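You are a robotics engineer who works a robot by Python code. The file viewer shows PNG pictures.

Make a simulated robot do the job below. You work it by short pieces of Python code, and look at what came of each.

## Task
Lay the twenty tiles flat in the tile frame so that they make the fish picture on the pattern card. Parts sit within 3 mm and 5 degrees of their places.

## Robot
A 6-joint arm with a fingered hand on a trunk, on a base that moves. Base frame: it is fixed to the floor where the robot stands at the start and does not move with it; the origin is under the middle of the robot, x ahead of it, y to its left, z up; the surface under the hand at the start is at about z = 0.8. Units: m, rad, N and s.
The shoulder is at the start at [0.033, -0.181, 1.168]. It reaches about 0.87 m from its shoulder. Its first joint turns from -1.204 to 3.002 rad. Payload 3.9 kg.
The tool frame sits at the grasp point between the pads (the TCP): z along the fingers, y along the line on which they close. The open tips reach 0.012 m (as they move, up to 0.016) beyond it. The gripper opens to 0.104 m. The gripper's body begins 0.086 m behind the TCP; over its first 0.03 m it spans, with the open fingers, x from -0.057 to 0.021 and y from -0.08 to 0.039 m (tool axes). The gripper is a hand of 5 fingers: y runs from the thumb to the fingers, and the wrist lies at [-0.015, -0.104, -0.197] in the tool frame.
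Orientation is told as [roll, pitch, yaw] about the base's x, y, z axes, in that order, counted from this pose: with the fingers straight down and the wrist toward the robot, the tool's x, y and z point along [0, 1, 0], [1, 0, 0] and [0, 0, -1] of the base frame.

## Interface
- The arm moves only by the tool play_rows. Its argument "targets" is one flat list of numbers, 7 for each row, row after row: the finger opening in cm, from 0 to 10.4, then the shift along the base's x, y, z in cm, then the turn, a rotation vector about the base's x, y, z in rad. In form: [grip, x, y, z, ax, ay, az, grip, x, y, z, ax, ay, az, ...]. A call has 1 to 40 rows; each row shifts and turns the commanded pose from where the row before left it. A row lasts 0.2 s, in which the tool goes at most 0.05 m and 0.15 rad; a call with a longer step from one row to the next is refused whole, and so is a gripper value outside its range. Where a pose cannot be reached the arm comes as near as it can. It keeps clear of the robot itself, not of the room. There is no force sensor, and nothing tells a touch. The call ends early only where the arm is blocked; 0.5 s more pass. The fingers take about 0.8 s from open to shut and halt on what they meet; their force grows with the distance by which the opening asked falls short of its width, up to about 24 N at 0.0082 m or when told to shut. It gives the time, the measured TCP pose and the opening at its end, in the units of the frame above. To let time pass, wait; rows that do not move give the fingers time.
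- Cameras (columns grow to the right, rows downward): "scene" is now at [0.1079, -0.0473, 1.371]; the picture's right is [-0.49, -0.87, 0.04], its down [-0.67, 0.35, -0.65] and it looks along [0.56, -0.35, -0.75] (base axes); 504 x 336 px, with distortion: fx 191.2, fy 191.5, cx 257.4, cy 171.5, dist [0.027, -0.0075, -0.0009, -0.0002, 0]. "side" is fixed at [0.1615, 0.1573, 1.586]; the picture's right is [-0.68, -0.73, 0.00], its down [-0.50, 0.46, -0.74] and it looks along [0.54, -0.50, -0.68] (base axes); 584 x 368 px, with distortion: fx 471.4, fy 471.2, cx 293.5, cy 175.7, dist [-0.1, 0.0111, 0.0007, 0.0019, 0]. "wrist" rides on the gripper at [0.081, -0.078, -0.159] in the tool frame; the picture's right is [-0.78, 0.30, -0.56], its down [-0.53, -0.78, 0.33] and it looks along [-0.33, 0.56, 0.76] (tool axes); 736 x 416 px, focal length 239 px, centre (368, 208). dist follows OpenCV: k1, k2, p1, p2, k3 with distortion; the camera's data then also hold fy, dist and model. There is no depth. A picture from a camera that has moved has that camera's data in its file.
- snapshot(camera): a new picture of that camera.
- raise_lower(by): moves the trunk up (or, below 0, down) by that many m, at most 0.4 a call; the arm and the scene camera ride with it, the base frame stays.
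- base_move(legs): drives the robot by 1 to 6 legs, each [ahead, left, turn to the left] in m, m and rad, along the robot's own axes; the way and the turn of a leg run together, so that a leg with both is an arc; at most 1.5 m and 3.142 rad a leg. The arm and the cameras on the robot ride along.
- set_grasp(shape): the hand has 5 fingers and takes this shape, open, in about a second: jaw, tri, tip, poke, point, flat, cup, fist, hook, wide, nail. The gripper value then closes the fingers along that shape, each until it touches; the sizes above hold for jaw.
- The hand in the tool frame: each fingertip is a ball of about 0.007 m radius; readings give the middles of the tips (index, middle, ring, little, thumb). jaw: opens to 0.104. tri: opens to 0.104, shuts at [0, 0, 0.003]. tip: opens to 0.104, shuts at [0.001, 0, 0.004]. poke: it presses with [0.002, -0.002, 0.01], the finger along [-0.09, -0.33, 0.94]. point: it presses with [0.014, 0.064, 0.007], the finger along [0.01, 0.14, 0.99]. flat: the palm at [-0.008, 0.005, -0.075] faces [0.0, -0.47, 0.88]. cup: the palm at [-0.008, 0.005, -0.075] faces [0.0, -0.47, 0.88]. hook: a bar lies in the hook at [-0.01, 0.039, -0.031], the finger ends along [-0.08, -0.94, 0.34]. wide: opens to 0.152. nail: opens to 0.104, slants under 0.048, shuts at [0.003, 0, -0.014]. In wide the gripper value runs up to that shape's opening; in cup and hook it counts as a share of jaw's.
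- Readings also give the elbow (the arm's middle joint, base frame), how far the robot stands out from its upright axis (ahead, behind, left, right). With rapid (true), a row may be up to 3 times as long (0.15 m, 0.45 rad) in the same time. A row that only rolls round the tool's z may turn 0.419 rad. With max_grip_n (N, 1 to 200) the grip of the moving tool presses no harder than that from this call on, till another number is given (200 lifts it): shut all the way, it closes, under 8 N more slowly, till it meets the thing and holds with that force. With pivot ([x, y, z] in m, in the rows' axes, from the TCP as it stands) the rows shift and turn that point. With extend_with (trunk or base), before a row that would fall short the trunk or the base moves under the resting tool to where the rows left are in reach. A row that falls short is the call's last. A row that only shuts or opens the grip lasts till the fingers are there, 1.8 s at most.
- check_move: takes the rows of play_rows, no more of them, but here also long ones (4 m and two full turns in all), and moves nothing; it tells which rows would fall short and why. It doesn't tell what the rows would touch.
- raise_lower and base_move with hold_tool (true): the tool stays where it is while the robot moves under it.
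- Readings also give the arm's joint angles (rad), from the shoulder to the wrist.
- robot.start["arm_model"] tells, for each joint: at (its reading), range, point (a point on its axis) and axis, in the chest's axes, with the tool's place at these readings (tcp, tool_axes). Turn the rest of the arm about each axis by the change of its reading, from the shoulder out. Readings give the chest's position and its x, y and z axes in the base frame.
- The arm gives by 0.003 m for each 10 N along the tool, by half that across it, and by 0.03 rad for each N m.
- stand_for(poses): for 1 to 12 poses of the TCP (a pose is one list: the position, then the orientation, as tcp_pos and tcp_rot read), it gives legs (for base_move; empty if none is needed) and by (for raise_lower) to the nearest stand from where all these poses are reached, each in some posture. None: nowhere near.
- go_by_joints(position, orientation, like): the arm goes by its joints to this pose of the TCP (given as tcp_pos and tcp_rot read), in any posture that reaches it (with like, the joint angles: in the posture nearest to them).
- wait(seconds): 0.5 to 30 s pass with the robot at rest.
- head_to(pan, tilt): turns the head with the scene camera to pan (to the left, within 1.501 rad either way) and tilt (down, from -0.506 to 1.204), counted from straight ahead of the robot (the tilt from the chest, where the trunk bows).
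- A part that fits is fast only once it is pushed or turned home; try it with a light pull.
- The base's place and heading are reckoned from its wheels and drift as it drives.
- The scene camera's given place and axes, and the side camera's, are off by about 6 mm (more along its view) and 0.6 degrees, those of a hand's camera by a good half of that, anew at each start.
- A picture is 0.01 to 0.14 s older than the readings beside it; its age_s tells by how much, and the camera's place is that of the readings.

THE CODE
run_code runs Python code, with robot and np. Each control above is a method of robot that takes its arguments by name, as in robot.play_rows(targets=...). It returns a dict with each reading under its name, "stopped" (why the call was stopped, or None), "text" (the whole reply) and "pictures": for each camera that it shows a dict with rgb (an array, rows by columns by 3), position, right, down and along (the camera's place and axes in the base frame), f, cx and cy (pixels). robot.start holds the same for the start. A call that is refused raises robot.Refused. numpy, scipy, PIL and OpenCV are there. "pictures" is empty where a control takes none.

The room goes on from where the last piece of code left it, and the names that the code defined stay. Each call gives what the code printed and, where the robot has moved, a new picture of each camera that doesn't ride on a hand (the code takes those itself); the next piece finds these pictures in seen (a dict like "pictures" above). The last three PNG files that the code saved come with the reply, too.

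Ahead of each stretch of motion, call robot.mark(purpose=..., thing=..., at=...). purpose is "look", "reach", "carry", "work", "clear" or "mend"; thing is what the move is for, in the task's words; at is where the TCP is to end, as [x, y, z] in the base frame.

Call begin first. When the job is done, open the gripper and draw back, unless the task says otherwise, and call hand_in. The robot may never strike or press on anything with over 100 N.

Request:
begin()

```text
The code runs in /workdir/runs/start0.
time: 0.0
tcp_pos: [0.4545, -0.3796, 1.0643]
tcp_rot: [0.0, 0.002, 0.002]
grip_width: 0.104
shape: jaw
fingertips: [[0.0058, 0.0582, 0.0037], [-0.0109, 0.0598, 0.0045], [-0.0282, 0.0592, 0.0005], [-0.0433, 0.0572, -0.0182], [-0.0002, -0.0595, 0.0019]]
joint angles: [0.586, 1.15, 0.0, 2.218, 1.14, -1.698, 0.585]
elbow: [0.1254, -0.4825, 1.0606]
trunk travel left (down, up): [-0.275, 0.182]
robot x, y, heading: [-0.0023, 0.0017, 0.001]
stands out: [0.53, 0.284, 0.284, 0.567]
chest position: [-0.0062, -0.004, 1.1701]
chest axes: [[0.996, 0.0003, -0.0892], [0.0, 1.0, 0.0037], [0.0892, -0.0037, 0.996]]
head pan, tilt: [-0.513, 0.777]
at 0 s; pictures: scene, side
```

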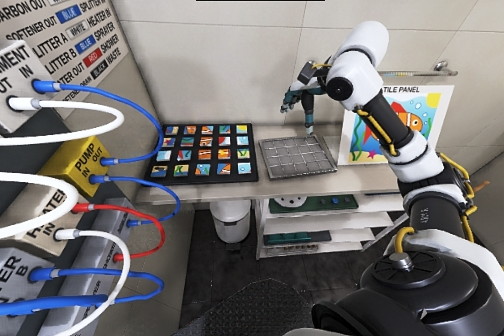

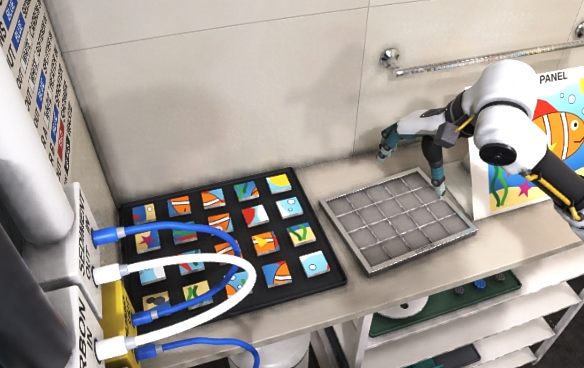

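```python
import numpy as np, cv2
from PIL import Image
print(robot.start.keys())
print(robot.start['arm_model'])
for k,v in robot.start['pictures'].items():
    print(k, {a:b for a,b in v.items() if a!='rgb'})
def save(im,name,s=1):
    I=Image.fromarray(np.asarray(im).astype(np.uint8))
    if s!=1: I=I.resize((int(I.width*s),int(I.height*s)),Image.LANCZOS)
    I.save(name)
r=robot.snapshot(camera='wrist'); print(r['text']); w0=r['pictures']['wrist']
print({a:b for a,b in w0.items() if a!='rgb'})
save(w0['rgb'],'w0.png',2)
save(robot.start['pictures']['scene']['rgb'],'sc0.png',3)
save(robot.start['pictures']['side']['rgb'],'si0.png',3)
```

```text
dict_keys(['stopped', 'text', 'time', 'tcp_pos', 'tcp_rot', 'grip_width', 'shape', 'fingertips', 'joint angles', 'elbow', 'trunk travel left (down, up)', 'robot x, y, heading', 'stands out', 'chest position', 'chest axes', 'head pan, tilt', 'pictures', 'arm_model'])
{'at': [0.58573, 1.14965, 0.0, 2.21744, 1.14057, -1.69803, 0.58399], 'range': [[-1.15192, 2.96706], [-0.40143, 2.56563], [0.0, 0.0], [0.03491, 2.51327], [-2.86234, 2.86234], [-2.00713, 2.00713], [-3.00197, 3.00197]], 'point': [[0.0387, -0.1072, 0.0014], [0.0387, -0.1769, 0.0017], [0.0611, -0.2677, -0.0318], [0.1384, -0.4793, -0.0934], [0.21, -0.4476, -0.0289], [0.3442, -0.3851, 0.1273], [0.3811, -0.3854, 0.0865]], 'axis': [[-0.0003, -1.0, 0.0037], [-0.8328, -0.0018, -0.5536], [0.0, 0.0, 0.0], [-0.5054, -0.4059, 0.7615], [0.5284, 0.5521, 0.645], [0.4092, -0.8312, 0.3763], [0.6708, -0.0054, -0.7416]], 'slides': [False, False, False, False, False, False, False], 'tcp': [0.4658, -0.3715, -0.06], 'tool_axes': [[-0.0004, 1.0, -0.0077], [0.996, 0.001, 0.0894], [0.0894, -0.0076, -0.996]]}
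scene {'position': array([ 0.1079, -0.0473,  1.371 ]), 'right': array([-0.4895, -0.8711,  0.0406]), 'down': array([-0.6716,  0.3469, -0.6547]), 'along': array([ 0.5562, -0.3477, -0.7548]), 'f': 191.2, 'cx': 257.4, 'cy': 171.5, 'fy': 191.5, 'dist': array([ 0.027 , -0.0075, -0.0009, -0.0002,  0.    ]), 'model': 'radial', 'age_s': 0.094}
wrist {'position': array([ 0.3758, -0.2993,  1.2237]), 'right': array([ 0.2984, -0.7761,  0.5556]), 'down': array([-0.7768, -0.5357, -0.3311]), 'along': array([ 0.5546, -0.3327, -0.7627]), 'f': 239.2, 'cx': 368.0, 'cy': 208.0, 'age_s': 0.115}
side {'position': array([0.1615, 0.1573, 1.586 ]), 'right': array([-0.6788, -0.7343,  0.    ]), 'down': array([-0.4973,  0.4597, -0.7358]), 'along': array([ 0.5403, -0.4994, -0.6772]), 'f': 471.4, 'cx': 293.5, 'cy': 175.7, 'fy': 471.2, 'dist': array([-0.1   ,  0.0111,  0.0007,  0.0019,  0.    ]), 'model': 'radial', 'age_s': 0.095}
taken
{'position': array([ 0.3758, -0.2993,  1.2237]), 'right': array([ 0.2984, -0.7761,  0.5556]), 'down': array([-0.7768, -0.5357, -0.3311]), 'along': array([ 0.5546, -0.3327, -0.7627]), 'f': 239.2, 'cx': 368.0, 'cy': 208.0, 'age_s': 0.115}
at 0 s; pictures: w0.png, sc0.png, si0.png
```

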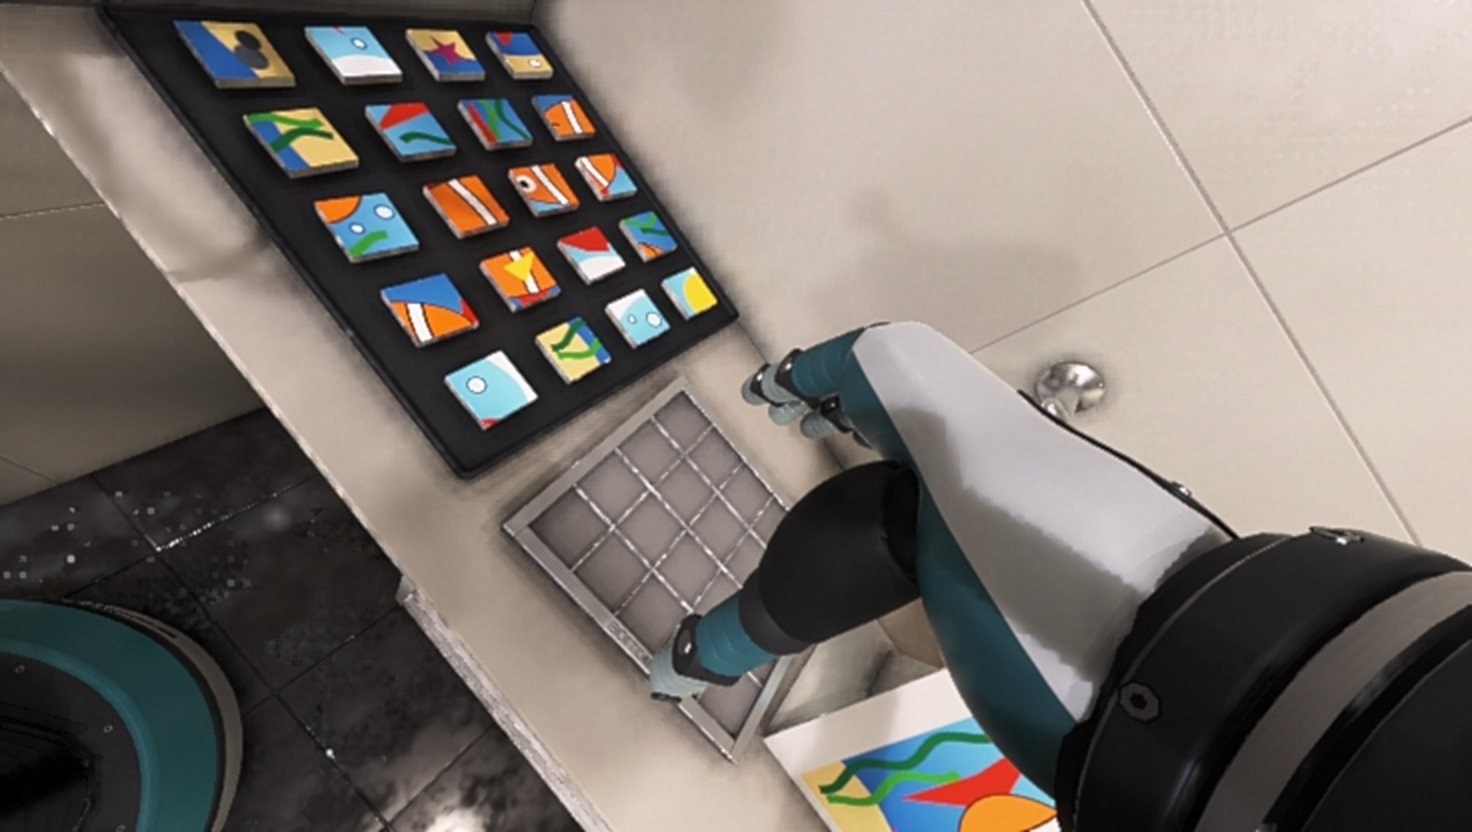

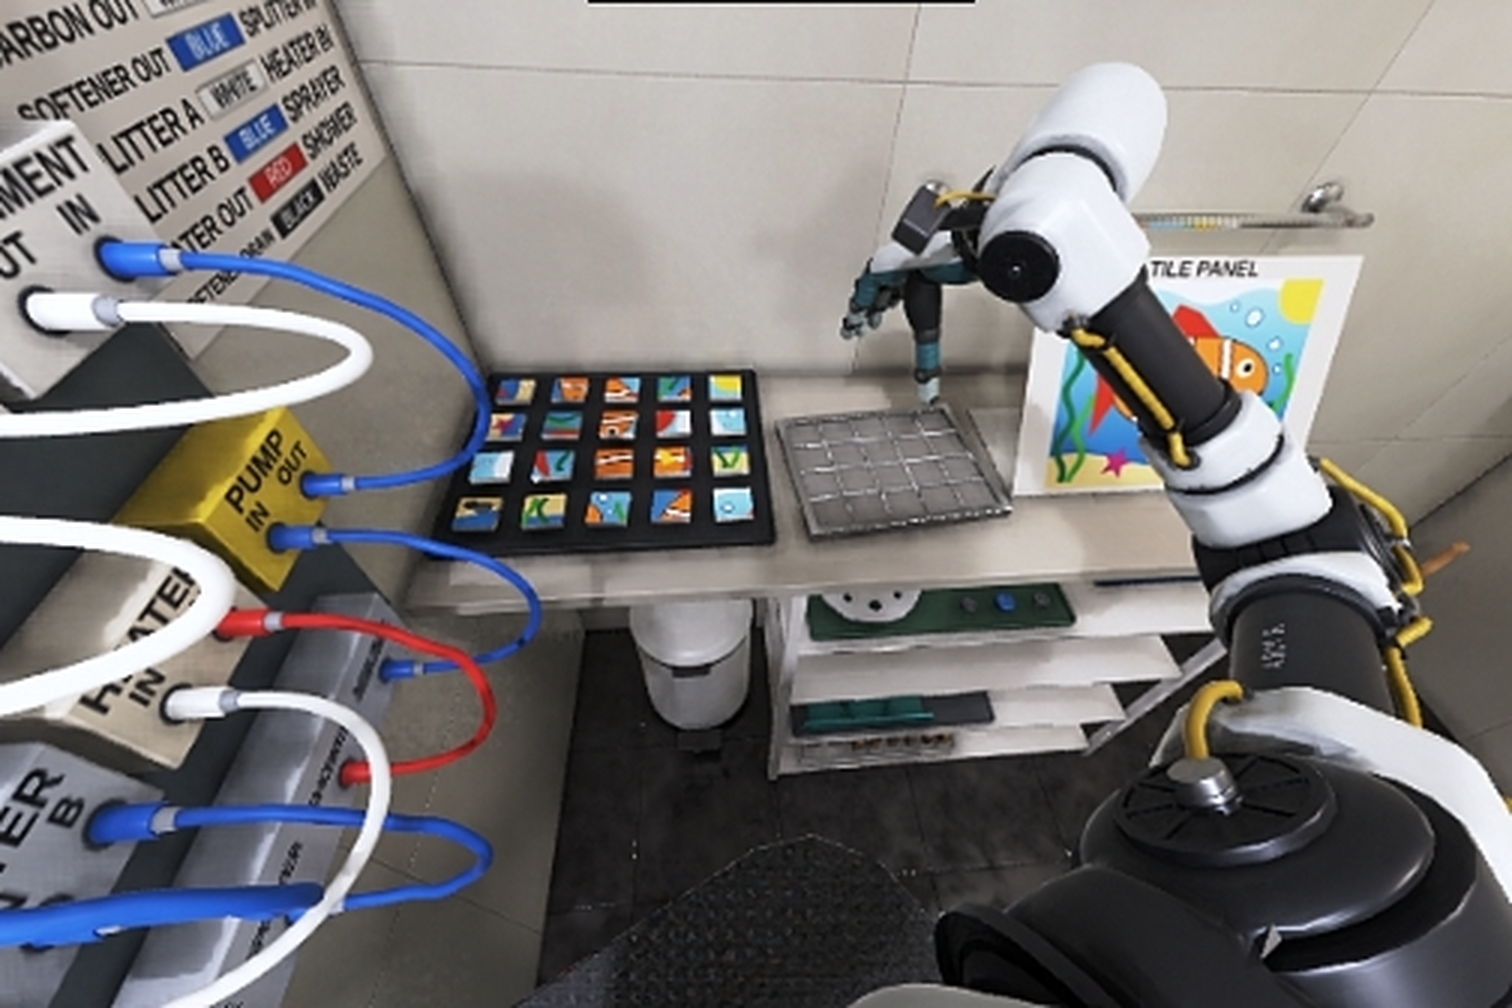

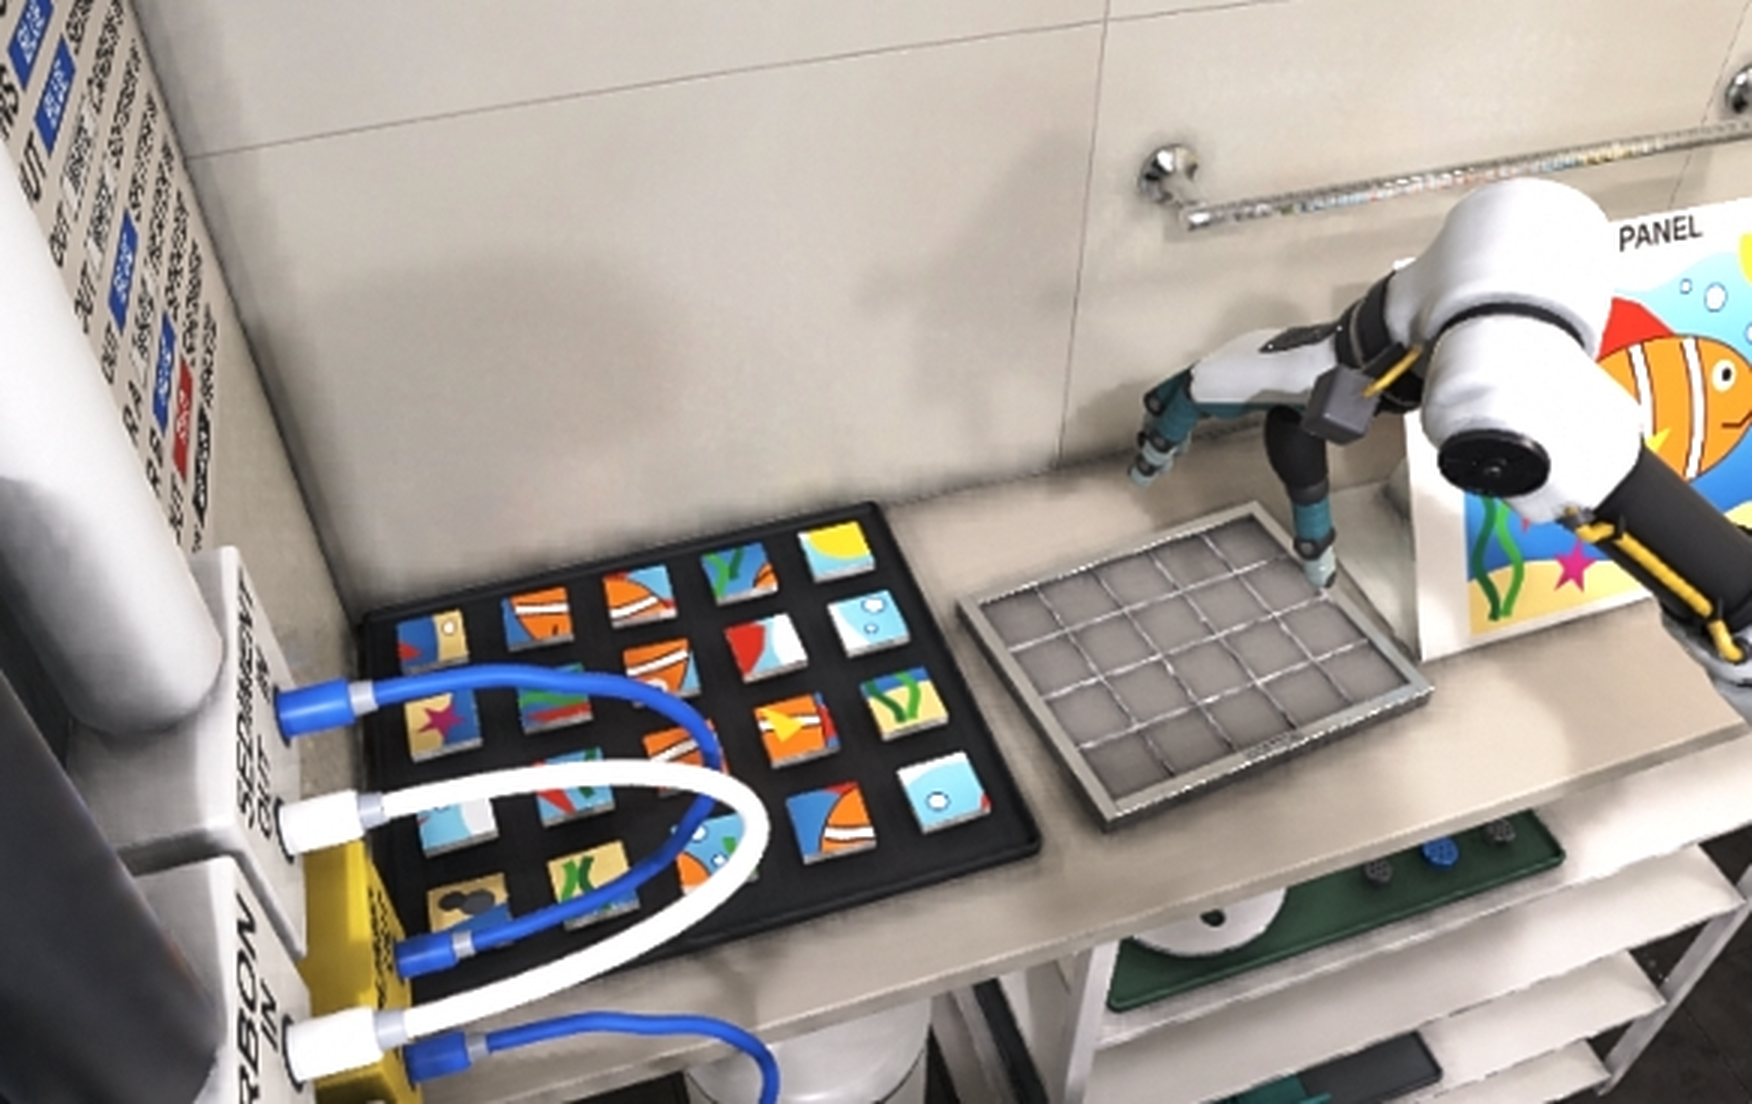

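```python
import pickle, time
from scipy.spatial.transform import Rotation as Rot
from scipy.optimize import least_squares
sc0=robot.start['pictures']['scene']; si0=robot.start['pictures']['side']
def camR(c): return np.array([c['right'],c['down'],c['along']],float)
def proj(c,P):
    P=np.asarray(P,float); sh=P.shape[:-1]
    q=(P.reshape(-1,3)-np.asarray(c['position']))@camR(c).T
    x=q[:,0]/q[:,2]; y=q[:,1]/q[:,2]
    if 'dist' in c and c['dist'] is not None:
        k1,k2,p1,p2,k3=c['dist']; r2=x*x+y*y
        rad=1+k1*r2+k2*r2**2+k3*r2**3
        x,y=x*rad+2*p1*x*y+p2*(r2+2*x*x), y*rad+p1*(r2+2*y*y)+2*p2*x*y
    return np.stack([c['cx']+c['f']*x,c['cy']+c.get('fy',c['f'])*y],-1).reshape(*sh,2)
def ray(c,uv):
    uv=np.asarray(uv,float).reshape(-1,2)
    K=np.array([[c['f'],0,c['cx']],[0,c.get('fy',c['f']),c['cy']],[0,0,1]])
    n=cv2.undistortPoints(uv.reshape(-1,1,2),K,np.asarray(c.get('dist',np.zeros(5)),float)).reshape(-1,2)
    d=np.c_[n,np.ones(len(n))]@np.linalg.inv(camR(c)).T
    return d/np.linalg.norm(d,axis=1,keepdims=True)
def onz(c,uv,z):
    d=ray(c,uv); p=np.asarray(c['position'])
    return p+d*((z-p[2])/d[:,2])[:,None]
def tri(obs):
    A=np.zeros((3,3));b=np.zeros(3)
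    for c,uv in obs:
        d=ray(c,uv)[0]; M=np.eye(3)-np.outer(d,d); A+=M; b+=M@np.asarray(c['position'])
    P=np.linalg.solve(A,b)
    return P,[np.round(proj(c,P)-np.asarray(uv),1) for c,uv in obs]
pts={'frameFL':[(w0,(683/2,377/2)),(si0,(958/3,601/3)),(sc0,(776/3,419/3))],
'frameNL':[(w0,(502/2,524/2)),(si0,(1108/3,820/3)),(sc0,(809/3,534/3))],
'frameNR':[(w0,(732/2,759/2)),(si0,(1434/3,688/3)),(sc0,(1011/3,510/3))],
'trayNR':[(w0,(465/2,474/2)),(si0,(1040/3,848/3)),(sc0,(775/3,541/3))],
'trayFR':[(w0,(739/2,316/2)),(si0,(876/3,503/3)),(sc0,(754/3,370/3))],
'bubble':[(w0,(477/2,384/2)),(si0,(938/3,800/3))],
'star':[(w0,(447/2,52/2)),(si0,(440/3,720/3)),(sc0,(505/3,424/3))],
'cardBL':[(w0,(765/2,738/2)),(si0,(1421/3,660/3)),(sc0,(1013/3,495/3))],
'railL':[(w0,(1070/2,388/2)),(si0,(1168/3,175/3))],
}
for k,o in pts.items():
    o=[(c,(u-0.5+0.0,v-0.5)) for c,(u,v) in o]
    print(k,*tri(o))
def top(c,z,ctr,ang,W,H,res):
    # u axis = right as seen from the robot, v axis= toward robot
    a=np.array([np.cos(ang),np.sin(ang),0]); rgt=np.array([np.sin(ang),-np.cos(ang),0])
    U,V=np.meshgrid((np.arange(int(W/res))+.5)*res-W/2,(np.arange(int(H/res))+.5)*res-H/2)
    P=np.array([ctr[0],ctr[1],z])+U[...,None]*rgt-V[...,None]*a
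    uv=proj(c,P).astype(np.float32)
    return cv2.remap(c['rgb'],uv[...,0],uv[...,1],cv2.INTER_CUBIC)
for n,c in (('w',w0),('si',si0),('sc',sc0)):
    save(top(c,0.81,(0.6,-0.2),-0.5,1.2,0.6,0.0008),f'top_{n}.png')
```

```text
frameFL [ 0.67848027 -0.40011849  0.81545404] [array([-0.2, -1.4]), array([ 0.2, -0.7]), array([0.5, 0.7])]
frameNL [ 0.46238452 -0.32328659  0.82475714] [array([-0.1, -1.9]), array([ 0.6, -0.4]), array([0.4, 0.5])]
frameNR [ 0.37480635 -0.57454733  0.83028717] [array([-0.7, -0.7]), array([-0.2,  0. ]), array([ 0.5, -0.1])]
trayNR [ 0.48386885 -0.28357307  0.81069545] [array([0.5, 0.2]), array([ 0.9, -0.7]), array([-0.7,  0.3])]
trayFR [ 0.80468622 -0.43015835  0.81439016] [array([-0.1, -0.9]), array([-0.1, -0.4]), array([0.4, 0.4])]
bubble [ 0.54757305 -0.25098541  0.82589686] [array([ 0.4, -0.8]), array([0.5, 0.5])]
star [ 0.83152527 -0.04306804  0.82616285] [array([ 0.8, -0.3]), array([ 0.8, -0. ]), array([-0.5,  0.3])]
cardBL [ 0.39936147 -0.60851769  0.81755092] [array([-2. , -2.2]), array([ 1.1, -0.9]), array([ 0.4, -0. ])]
railL [ 0.7099908  -0.64281879  1.07559824] [array([-1.8, -0.9]), array([ 1.2, -0.8])]
at 0 s; pictures: top_w.png, top_si.png, top_sc.png
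```

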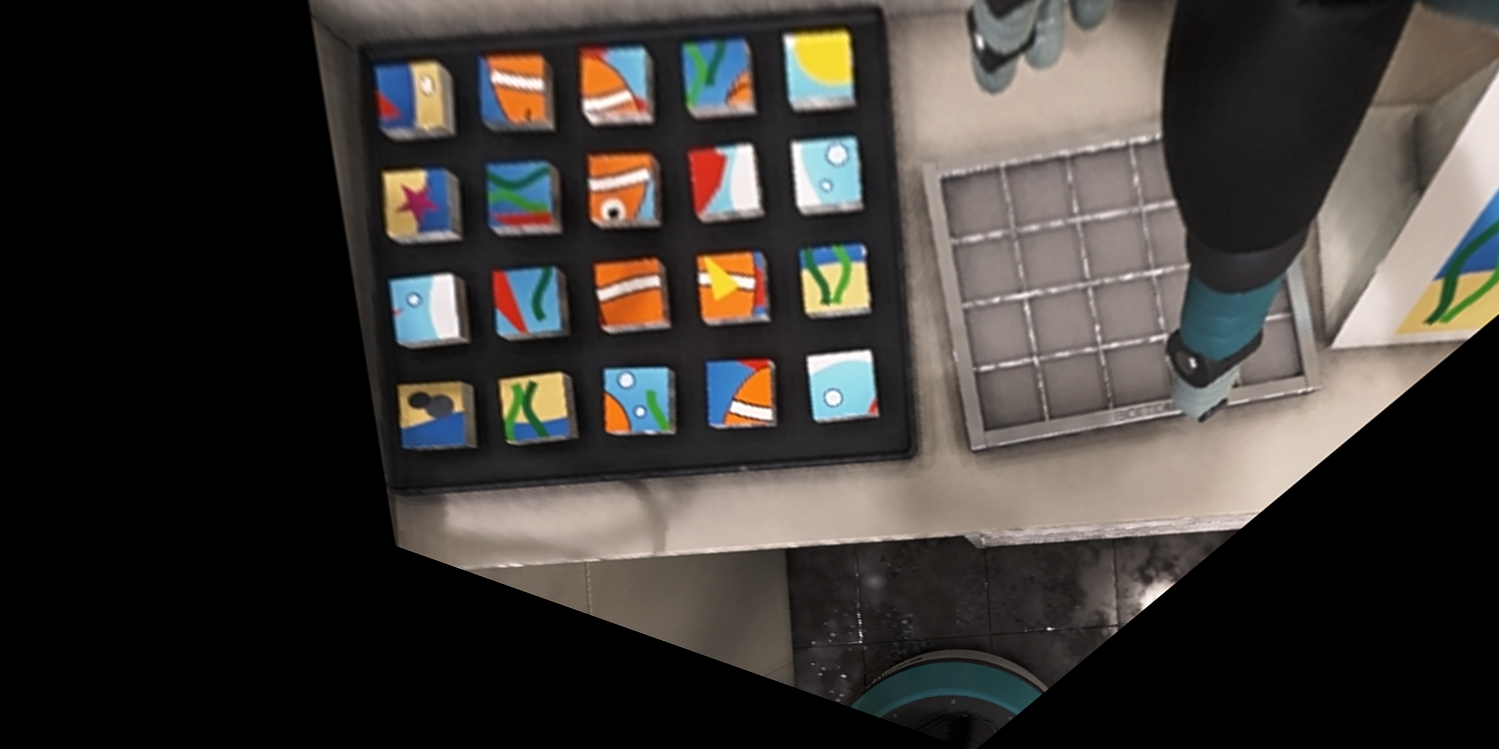

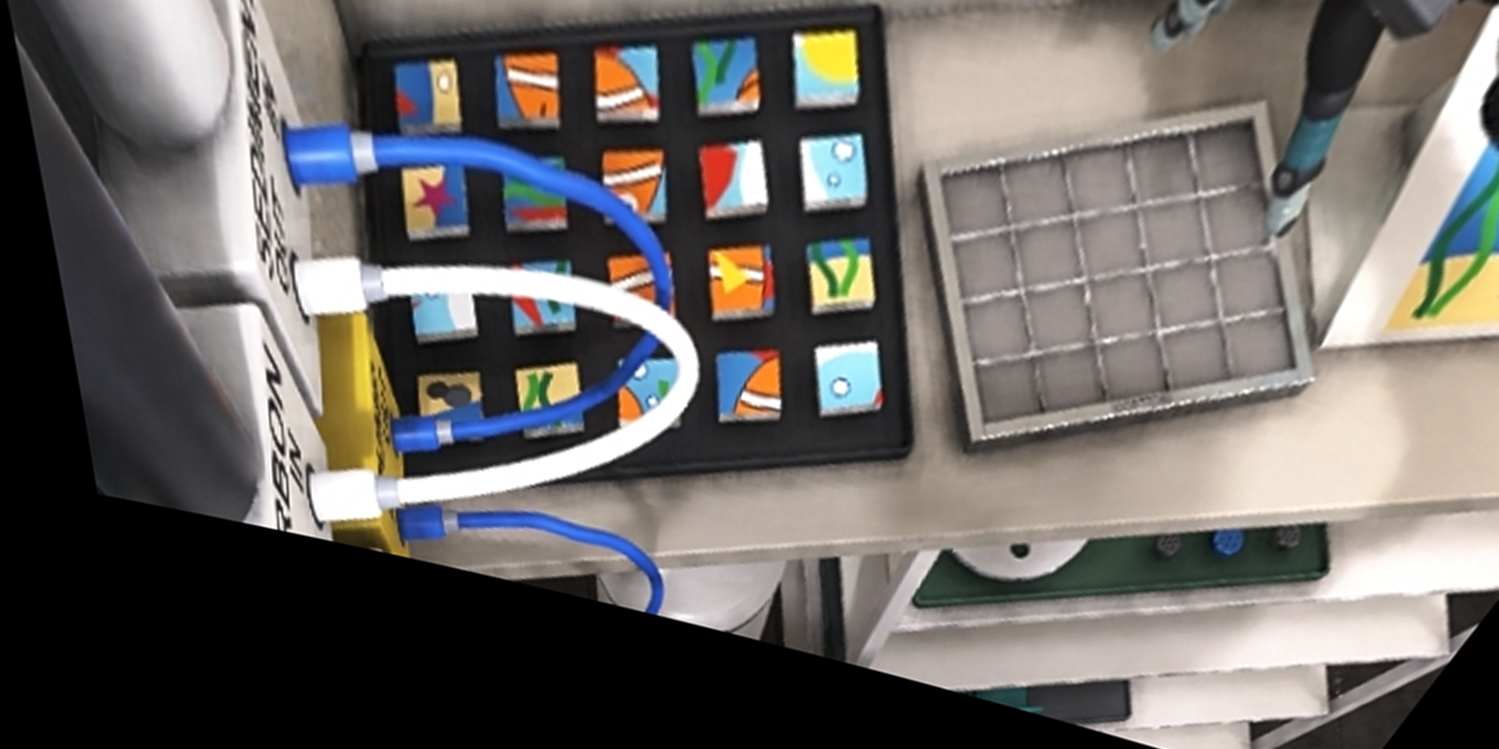

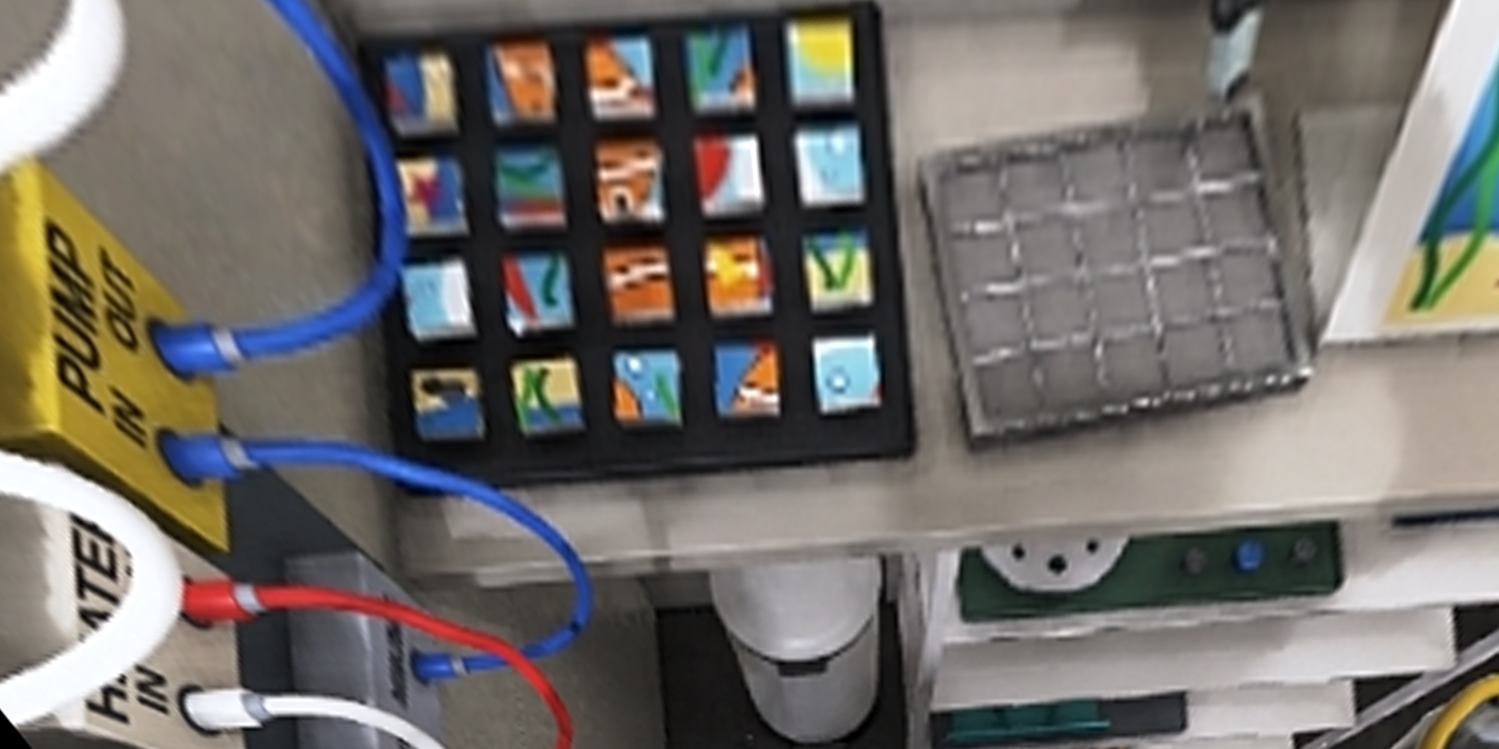

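```python
def crop(c,x0,y0,x1,y1,s,name=None):
    im=c['rgb'][y0:y1,x0:x1]
    im=cv2.resize(im,None,fx=s,fy=s,interpolation=cv2.INTER_CUBIC)
    if name: save(im,name)
    return im
crop(w0,140,90,380,250,6,'a.png')
crop(w0,240,175,420,390,5,'b.png')
crop(si0,280,155,490,295,7,'c.png')
```

```text
at 0 s; pictures: a.png, b.png, c.png
```

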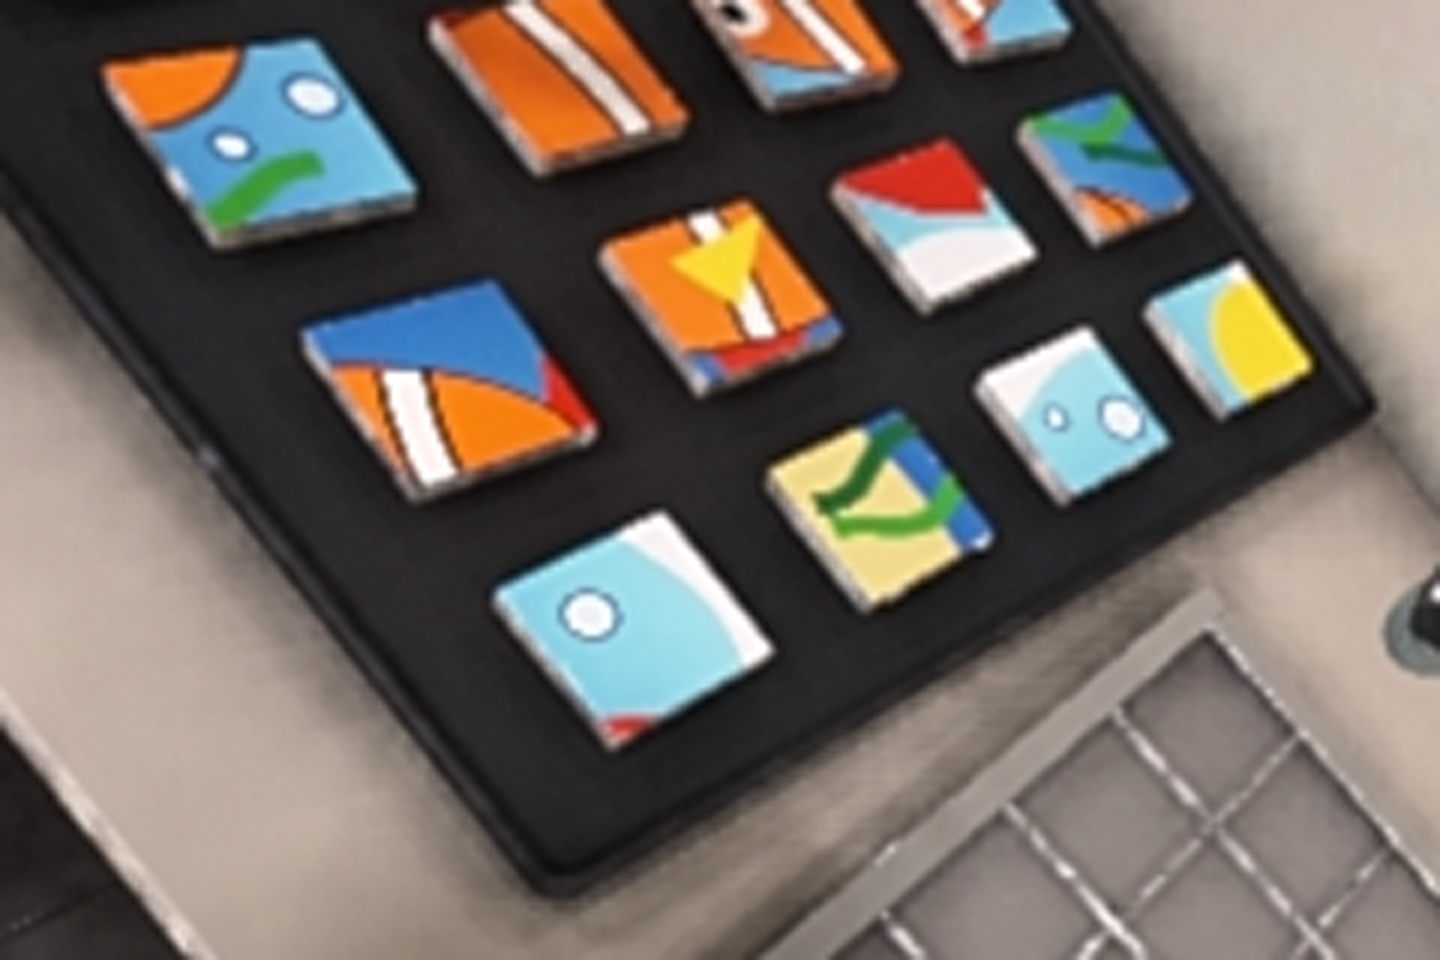

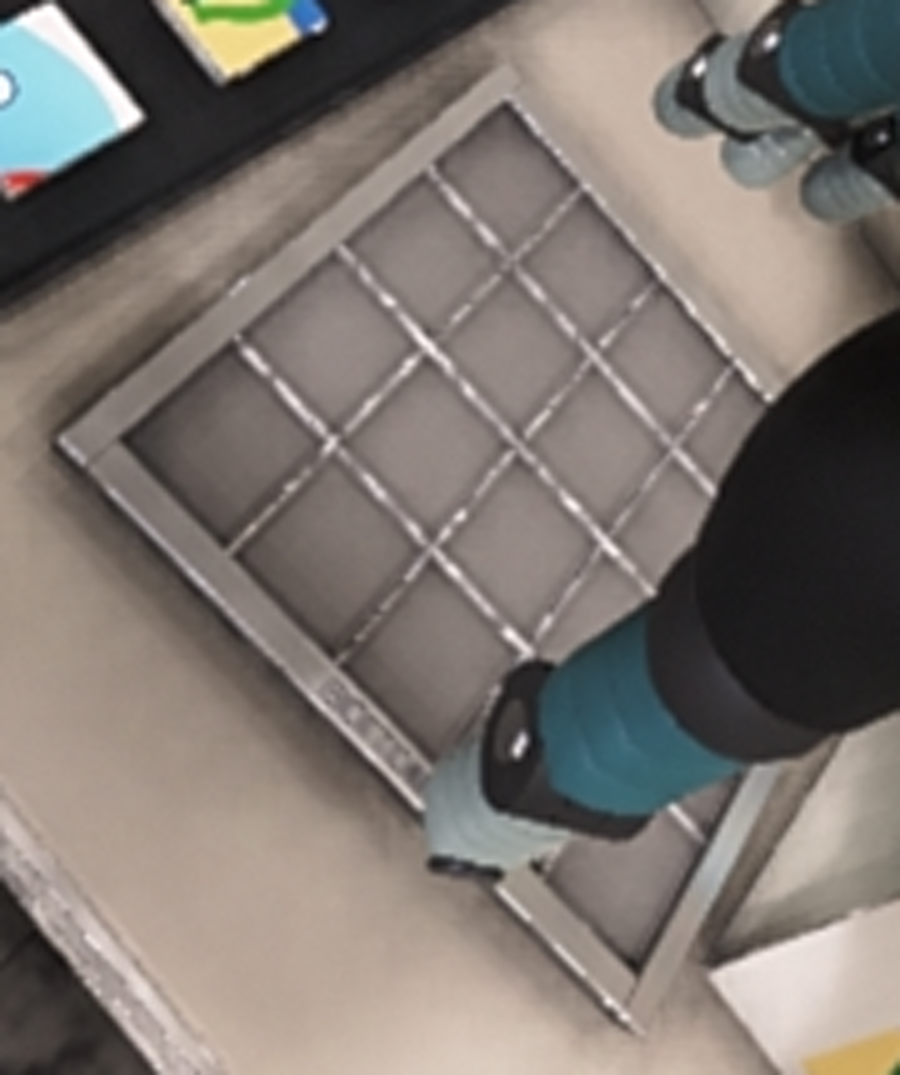

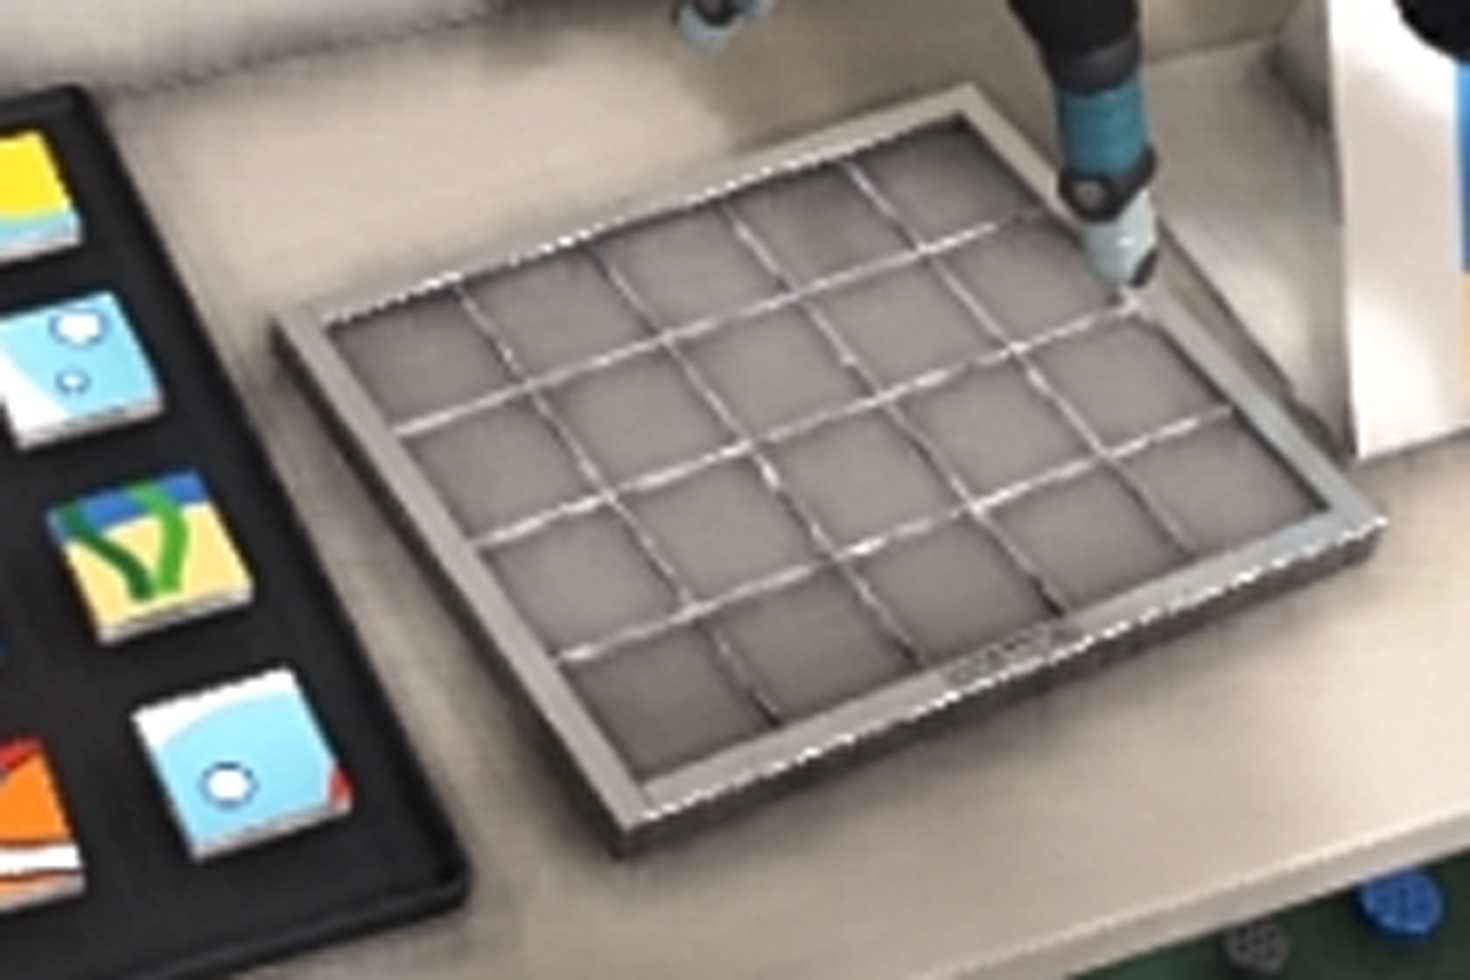

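```python
am=robot.start['arm_model']
JI=[0,1,3,4,5,6]
AX=np.array(am['axis'])[JI]; AX/=np.linalg.norm(AX,axis=1,keepdims=True); PT=np.array(am['point'])[JI]; Q0=np.array(am['at'])[JI]; RNG=np.array(am['range'])[JI]
T0p=np.array(am['tcp']); T0R=np.array(am['tool_axes']).T
u,s,vt=np.linalg.svd(T0R); T0R=u@vt
R_DOWN=np.array([[0,1,0],[1,0,0],[0,0,-1]],float).T
def rpy2R(rpy): return Rot.from_euler('xyz',rpy).as_matrix()@R_DOWN
def R2rpy(R): return Rot.from_matrix(R@R_DOWN.T).as_euler('xyz')
def rodr(a,t):
    K=np.array([[0,-a[2],a[1]],[a[2],0,-a[0]],[-a[1],a[0],0]]); return np.eye(3)+np.sin(t)*K+(1-np.cos(t))*K@K
def fk(q,chest):
    cp,cR=chest
    R=cR.copy(); p=cp.copy(); pts=[];axs=[]
    for i in range(6):
        pts.append(R@PT[i]+p); axs.append(R@AX[i])
        Ri=rodr(AX[i],q[i]-Q0[i]); p=p+R@(PT[i]-Ri@PT[i]); R=R@Ri
    return R@T0p+p, R@T0R, np.array(pts), np.array(axs)
def chest_of(r):
    R=np.array(r['chest axes']).T; u,s,vt=np.linalg.svd(R); return np.array(r['chest position'],float),u@vt
CH=chest_of(robot.start)
p,R,pts_,axs=fk(Q0,CH); print(p,R2rpy(R)); print(pts_.round(3)); print(axs.round(3))
def ik(pos,R,q,chest,it=60):
    q=np.array(q,float)
    for k in range(it):
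        p,Rc,pts,axs=fk(q,chest)
        e=np.r_[pos-p,0.3*Rot.from_matrix(R@Rc.T).as_rotvec()]
        if np.linalg.norm(e)<1e-5: break
        J=np.r_[np.cross(axs,p-pts).T,0.3*axs.T]
        dq=np.linalg.solve(J.T@J+1e-5*np.eye(6),J.T@e)
        m=np.abs(dq).max()
        if m>0.3: dq*=0.3/m
        q=np.clip(q+dq,RNG[:,0],RNG[:,1])
    return q,np.linalg.norm(e)
print('upper',np.linalg.norm(pts_[2]-pts_[1]),'fore',np.linalg.norm(pts_[4]-pts_[2]))
# obstacles
obs={'hoseBlueTip':[(si0,(283/3,715/3)),(sc0,(104/3,258/3))],
'hoseBlueCollar':[(si0,(362/3,695/3)),(sc0,(170/3,262/3))],
'hoseWhiteCollar':[(si0,(370/3,808/3)),(sc0,(112/3,312/3))],
'hoseWhiteCollar2':[(si0,(388/3,1027/3)),(sc0,(112/3,312/3))],
'pumpOutCollar':[(si0,(460/3,944/3)),(sc0,(348/3,484/3))],
'pumpInCollar':[(si0,(478/3,1048/3)),(sc0,(320/3,536/3))],
'whiteApex':[(si0,(757/3,825/3)),(sc0,(362/3,355/3))],
'blueApex':[(si0,(712/3,765/3)),(sc0,(485/3,410/3))],
'cornerWall':[(si0,(358/3,615/3)),(sc0,(490/3,372/3)),(w0,(532/2,24/2))],
'railL_end':[(si0,(1190/3,217/3)),(w0,(1050/2,408/2))],
'cardTL':[(si0,(1395/3,262/3)),(sc0,(1045/3,258/3))],
'eye':[(si0,(1726/3,374/3)),(sc0,(1246/3,368/3))],
'starcard':[(si0,(1574/3,568/3)),(sc0,(1117/3,463/3))],
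'Lcard':[(si0,(1695/3,228/3)),(sc0,(1252/3,268/3))],
}
TH=-0.435
def tab(P):
    P=np.asarray(P); a=np.array([np.cos(TH),np.sin(TH)]); l=np.array([-np.sin(TH),np.cos(TH)])
    return np.r_[P[:2]@a,P[:2]@l,P[2:]]
for k,o in {**obs,**pts}.items():
    P,e=tri([(c,(u-0.5,v-0.5)) for c,(u,v) in o]); print(k,P.round(3),'tab',tab(P).round(3),e)
```

```text
[ 0.45238528 -0.37512915  1.06741317] [-0.00391073 -0.00019894  0.001027  ]
[[ 0.032 -0.111  1.168]
 [ 0.032 -0.181  1.168]
 [ 0.123 -0.483  1.063]
 [ 0.2   -0.451  1.121]
 [ 0.348 -0.389  1.265]
 [ 0.381 -0.39   1.221]]
[[ 0.    -1.     0.   ]
 [-0.879 -0.    -0.477]
 [-0.435 -0.409  0.802]
 [ 0.584  0.55   0.597]
 [ 0.441 -0.832  0.335]
 [ 0.602 -0.002 -0.799]]
upper 0.3323098854984604 fore 0.31612619315709967
hoseBlueTip [0.527 0.1   1.217] tab [0.436 0.313 1.217] [array([ 0.2, -0.7]), array([-0.2,  0.4])]
hoseBlueCollar [0.519 0.074 1.214] tab [0.439 0.286 1.214] [array([ 0.1, -0.3]), array([-0.1,  0.2])]
hoseWhiteCollar [0.475 0.095 1.212] tab [0.391 0.286 1.212] [array([ 0.3, -1.4]), array([-0.5,  0.8])]
hoseWhiteCollar2 [0.418 0.103 1.22 ] tab [0.336 0.27  1.22 ] [array([ 14.2, -35.4]), array([-21.7,  19.7])]
pumpOutCollar [0.525 0.073 1.042] tab [0.446 0.287 1.042] [array([ 0.1, -0.8]), array([-0.2,  0.4])]
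pumpInCollar [0.477 0.093 1.043] tab [0.394 0.285 1.043] [array([ 0.1, -1.2]), array([-0.3,  0.6])]
whiteApex [3.880e-01 1.000e-03 1.212e+00] tab [0.351 0.165 1.212] [array([ 1.3, -4.9]), array([-1.9,  3.2])]
blueApex [ 0.481 -0.039  1.108] tab [0.453 0.167 1.108] [array([-0.5,  1.9]), array([ 0.5, -1. ])]
cornerWall [ 0.978 -0.052  0.815] tab [0.909 0.366 0.815] [array([ 0.5, -0.3]), array([-0.2,  0.7]), array([ 0.7, -0.9])]
railL_end [ 0.66  -0.604  1.077] tab [ 0.853 -0.27   1.077] [array([ 1.2, -0.8]), array([-2., -1.])]
cardTL [ 0.534 -0.668  1.069] tab [ 0.765 -0.381  1.069] [array([-0.6,  0.5]), array([ 0.4, -0.3])]
eye [ 0.35  -0.895  0.961] tab [ 0.694 -0.665  0.961] [array([-1.6,  0.7]), array([ 1.3, -0.4])]
starcard [ 0.355 -0.724  0.865] tab [ 0.627 -0.507  0.865] [array([-0.2,  0.1]), array([ 0.1, -0.1])]
Lcard [ 0.412 -0.892  1.063] tab [ 0.75  -0.635  1.063] [array([-1.6,  0.7]), array([ 1.3, -0.4])]
frameFL [ 0.678 -0.4    0.815] tab [ 0.784 -0.077  0.815] [array([-0.2, -1.4]), array([ 0.2, -0.7]), array([0.5, 0.7])]
frameNL [ 0.462 -0.323  0.825] tab [ 0.556 -0.098  0.825] [array([-0.1, -1.9]), array([ 0.6, -0.4]), array([0.4, 0.5])]
frameNR [ 0.375 -0.575  0.83 ] tab [ 0.582 -0.363  0.83 ] [array([-0.7, -0.7]), array([-0.2,  0. ]), array([ 0.5, -0.1])]
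trayNR [ 0.484 -0.284  0.811] tab [ 0.558 -0.053  0.811] [array([0.5, 0.2]), array([ 0.9, -0.7]), array([-0.7,  0.3])]
trayFR [ 0.805 -0.43   0.814] tab [ 0.911 -0.051  0.814] [array([-0.1, -0.9]), array([-0.1, -0.4]), array([0.4, 0.4])]
bubble [ 0.548 -0.251  0.826] tab [0.602 0.003 0.826] [array([ 0.4, -0.8]), array([0.5, 0.5])]
star [ 0.832 -0.043  0.826] tab [0.772 0.311 0.826] [array([ 0.8, -0.3]), array([ 0.8, -0. ]), array([-0.5,  0.3])]
cardBL [ 0.399 -0.609  0.818] tab [ 0.619 -0.384  0.818] [array([-2. , -2.2]), array([ 1.1, -0.9]), array([ 0.4, -0. ])]
railL [ 0.71  -0.643  1.076] tab [ 0.915 -0.284  1.076] [array([-1.8, -0.9]), array([ 1.2, -0.8])]
at 0 s; pictures: none, as the robot has not moved
```

```python
CP=np.array([tri([(c,(u-0.5,v-0.5)) for c,(u,v) in o])[0] for o in (obs['cardTL'],obs['eye'],obs['starcard'],obs['Lcard'],pts['cardBL'])])
cm=CP.mean(0); n=np.linalg.svd(CP-cm)[2][2]; n*=np.sign(n[2]); print(n,(CP-cm)@n)
ex=np.cross([0,0,1],n); ex/=np.linalg.norm(ex); ey=np.cross(n,ex); print(ex,ey)
def cardview(c,res=0.0006):
    U,V=np.meshgrid(np.arange(-0.03,0.47,res),np.arange(0.34,-0.02,-res))
    P=CP[4]+U[...,None]*ex+V[...,None]*ey
    uv=proj(c,P).astype(np.float32)
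    return cv2.remap(c['rgb'],uv[...,0],uv[...,1],cv2.INTER_CUBIC)
save(np.vstack([np.hstack([cardview(sc0),cardview(si0)]),np.hstack([cardview(w0),cardview(w0)*0])]),'a.png')
save(top(w0,0.826,(0.68,-0.135),TH,0.46,0.38,0.0004),'b.png')
```

```text
[-0.75933129  0.3922333   0.51920037] [ 7.85321771e-05 -5.08435510e-03  8.39538881e-03  1.53692463e-03
 -4.92649052e-03]
[-0.4589389  -0.88846783  0.        ] [ 0.46129283 -0.23828125  0.85465255]
at 0 s; pictures: a.png, b.png
```

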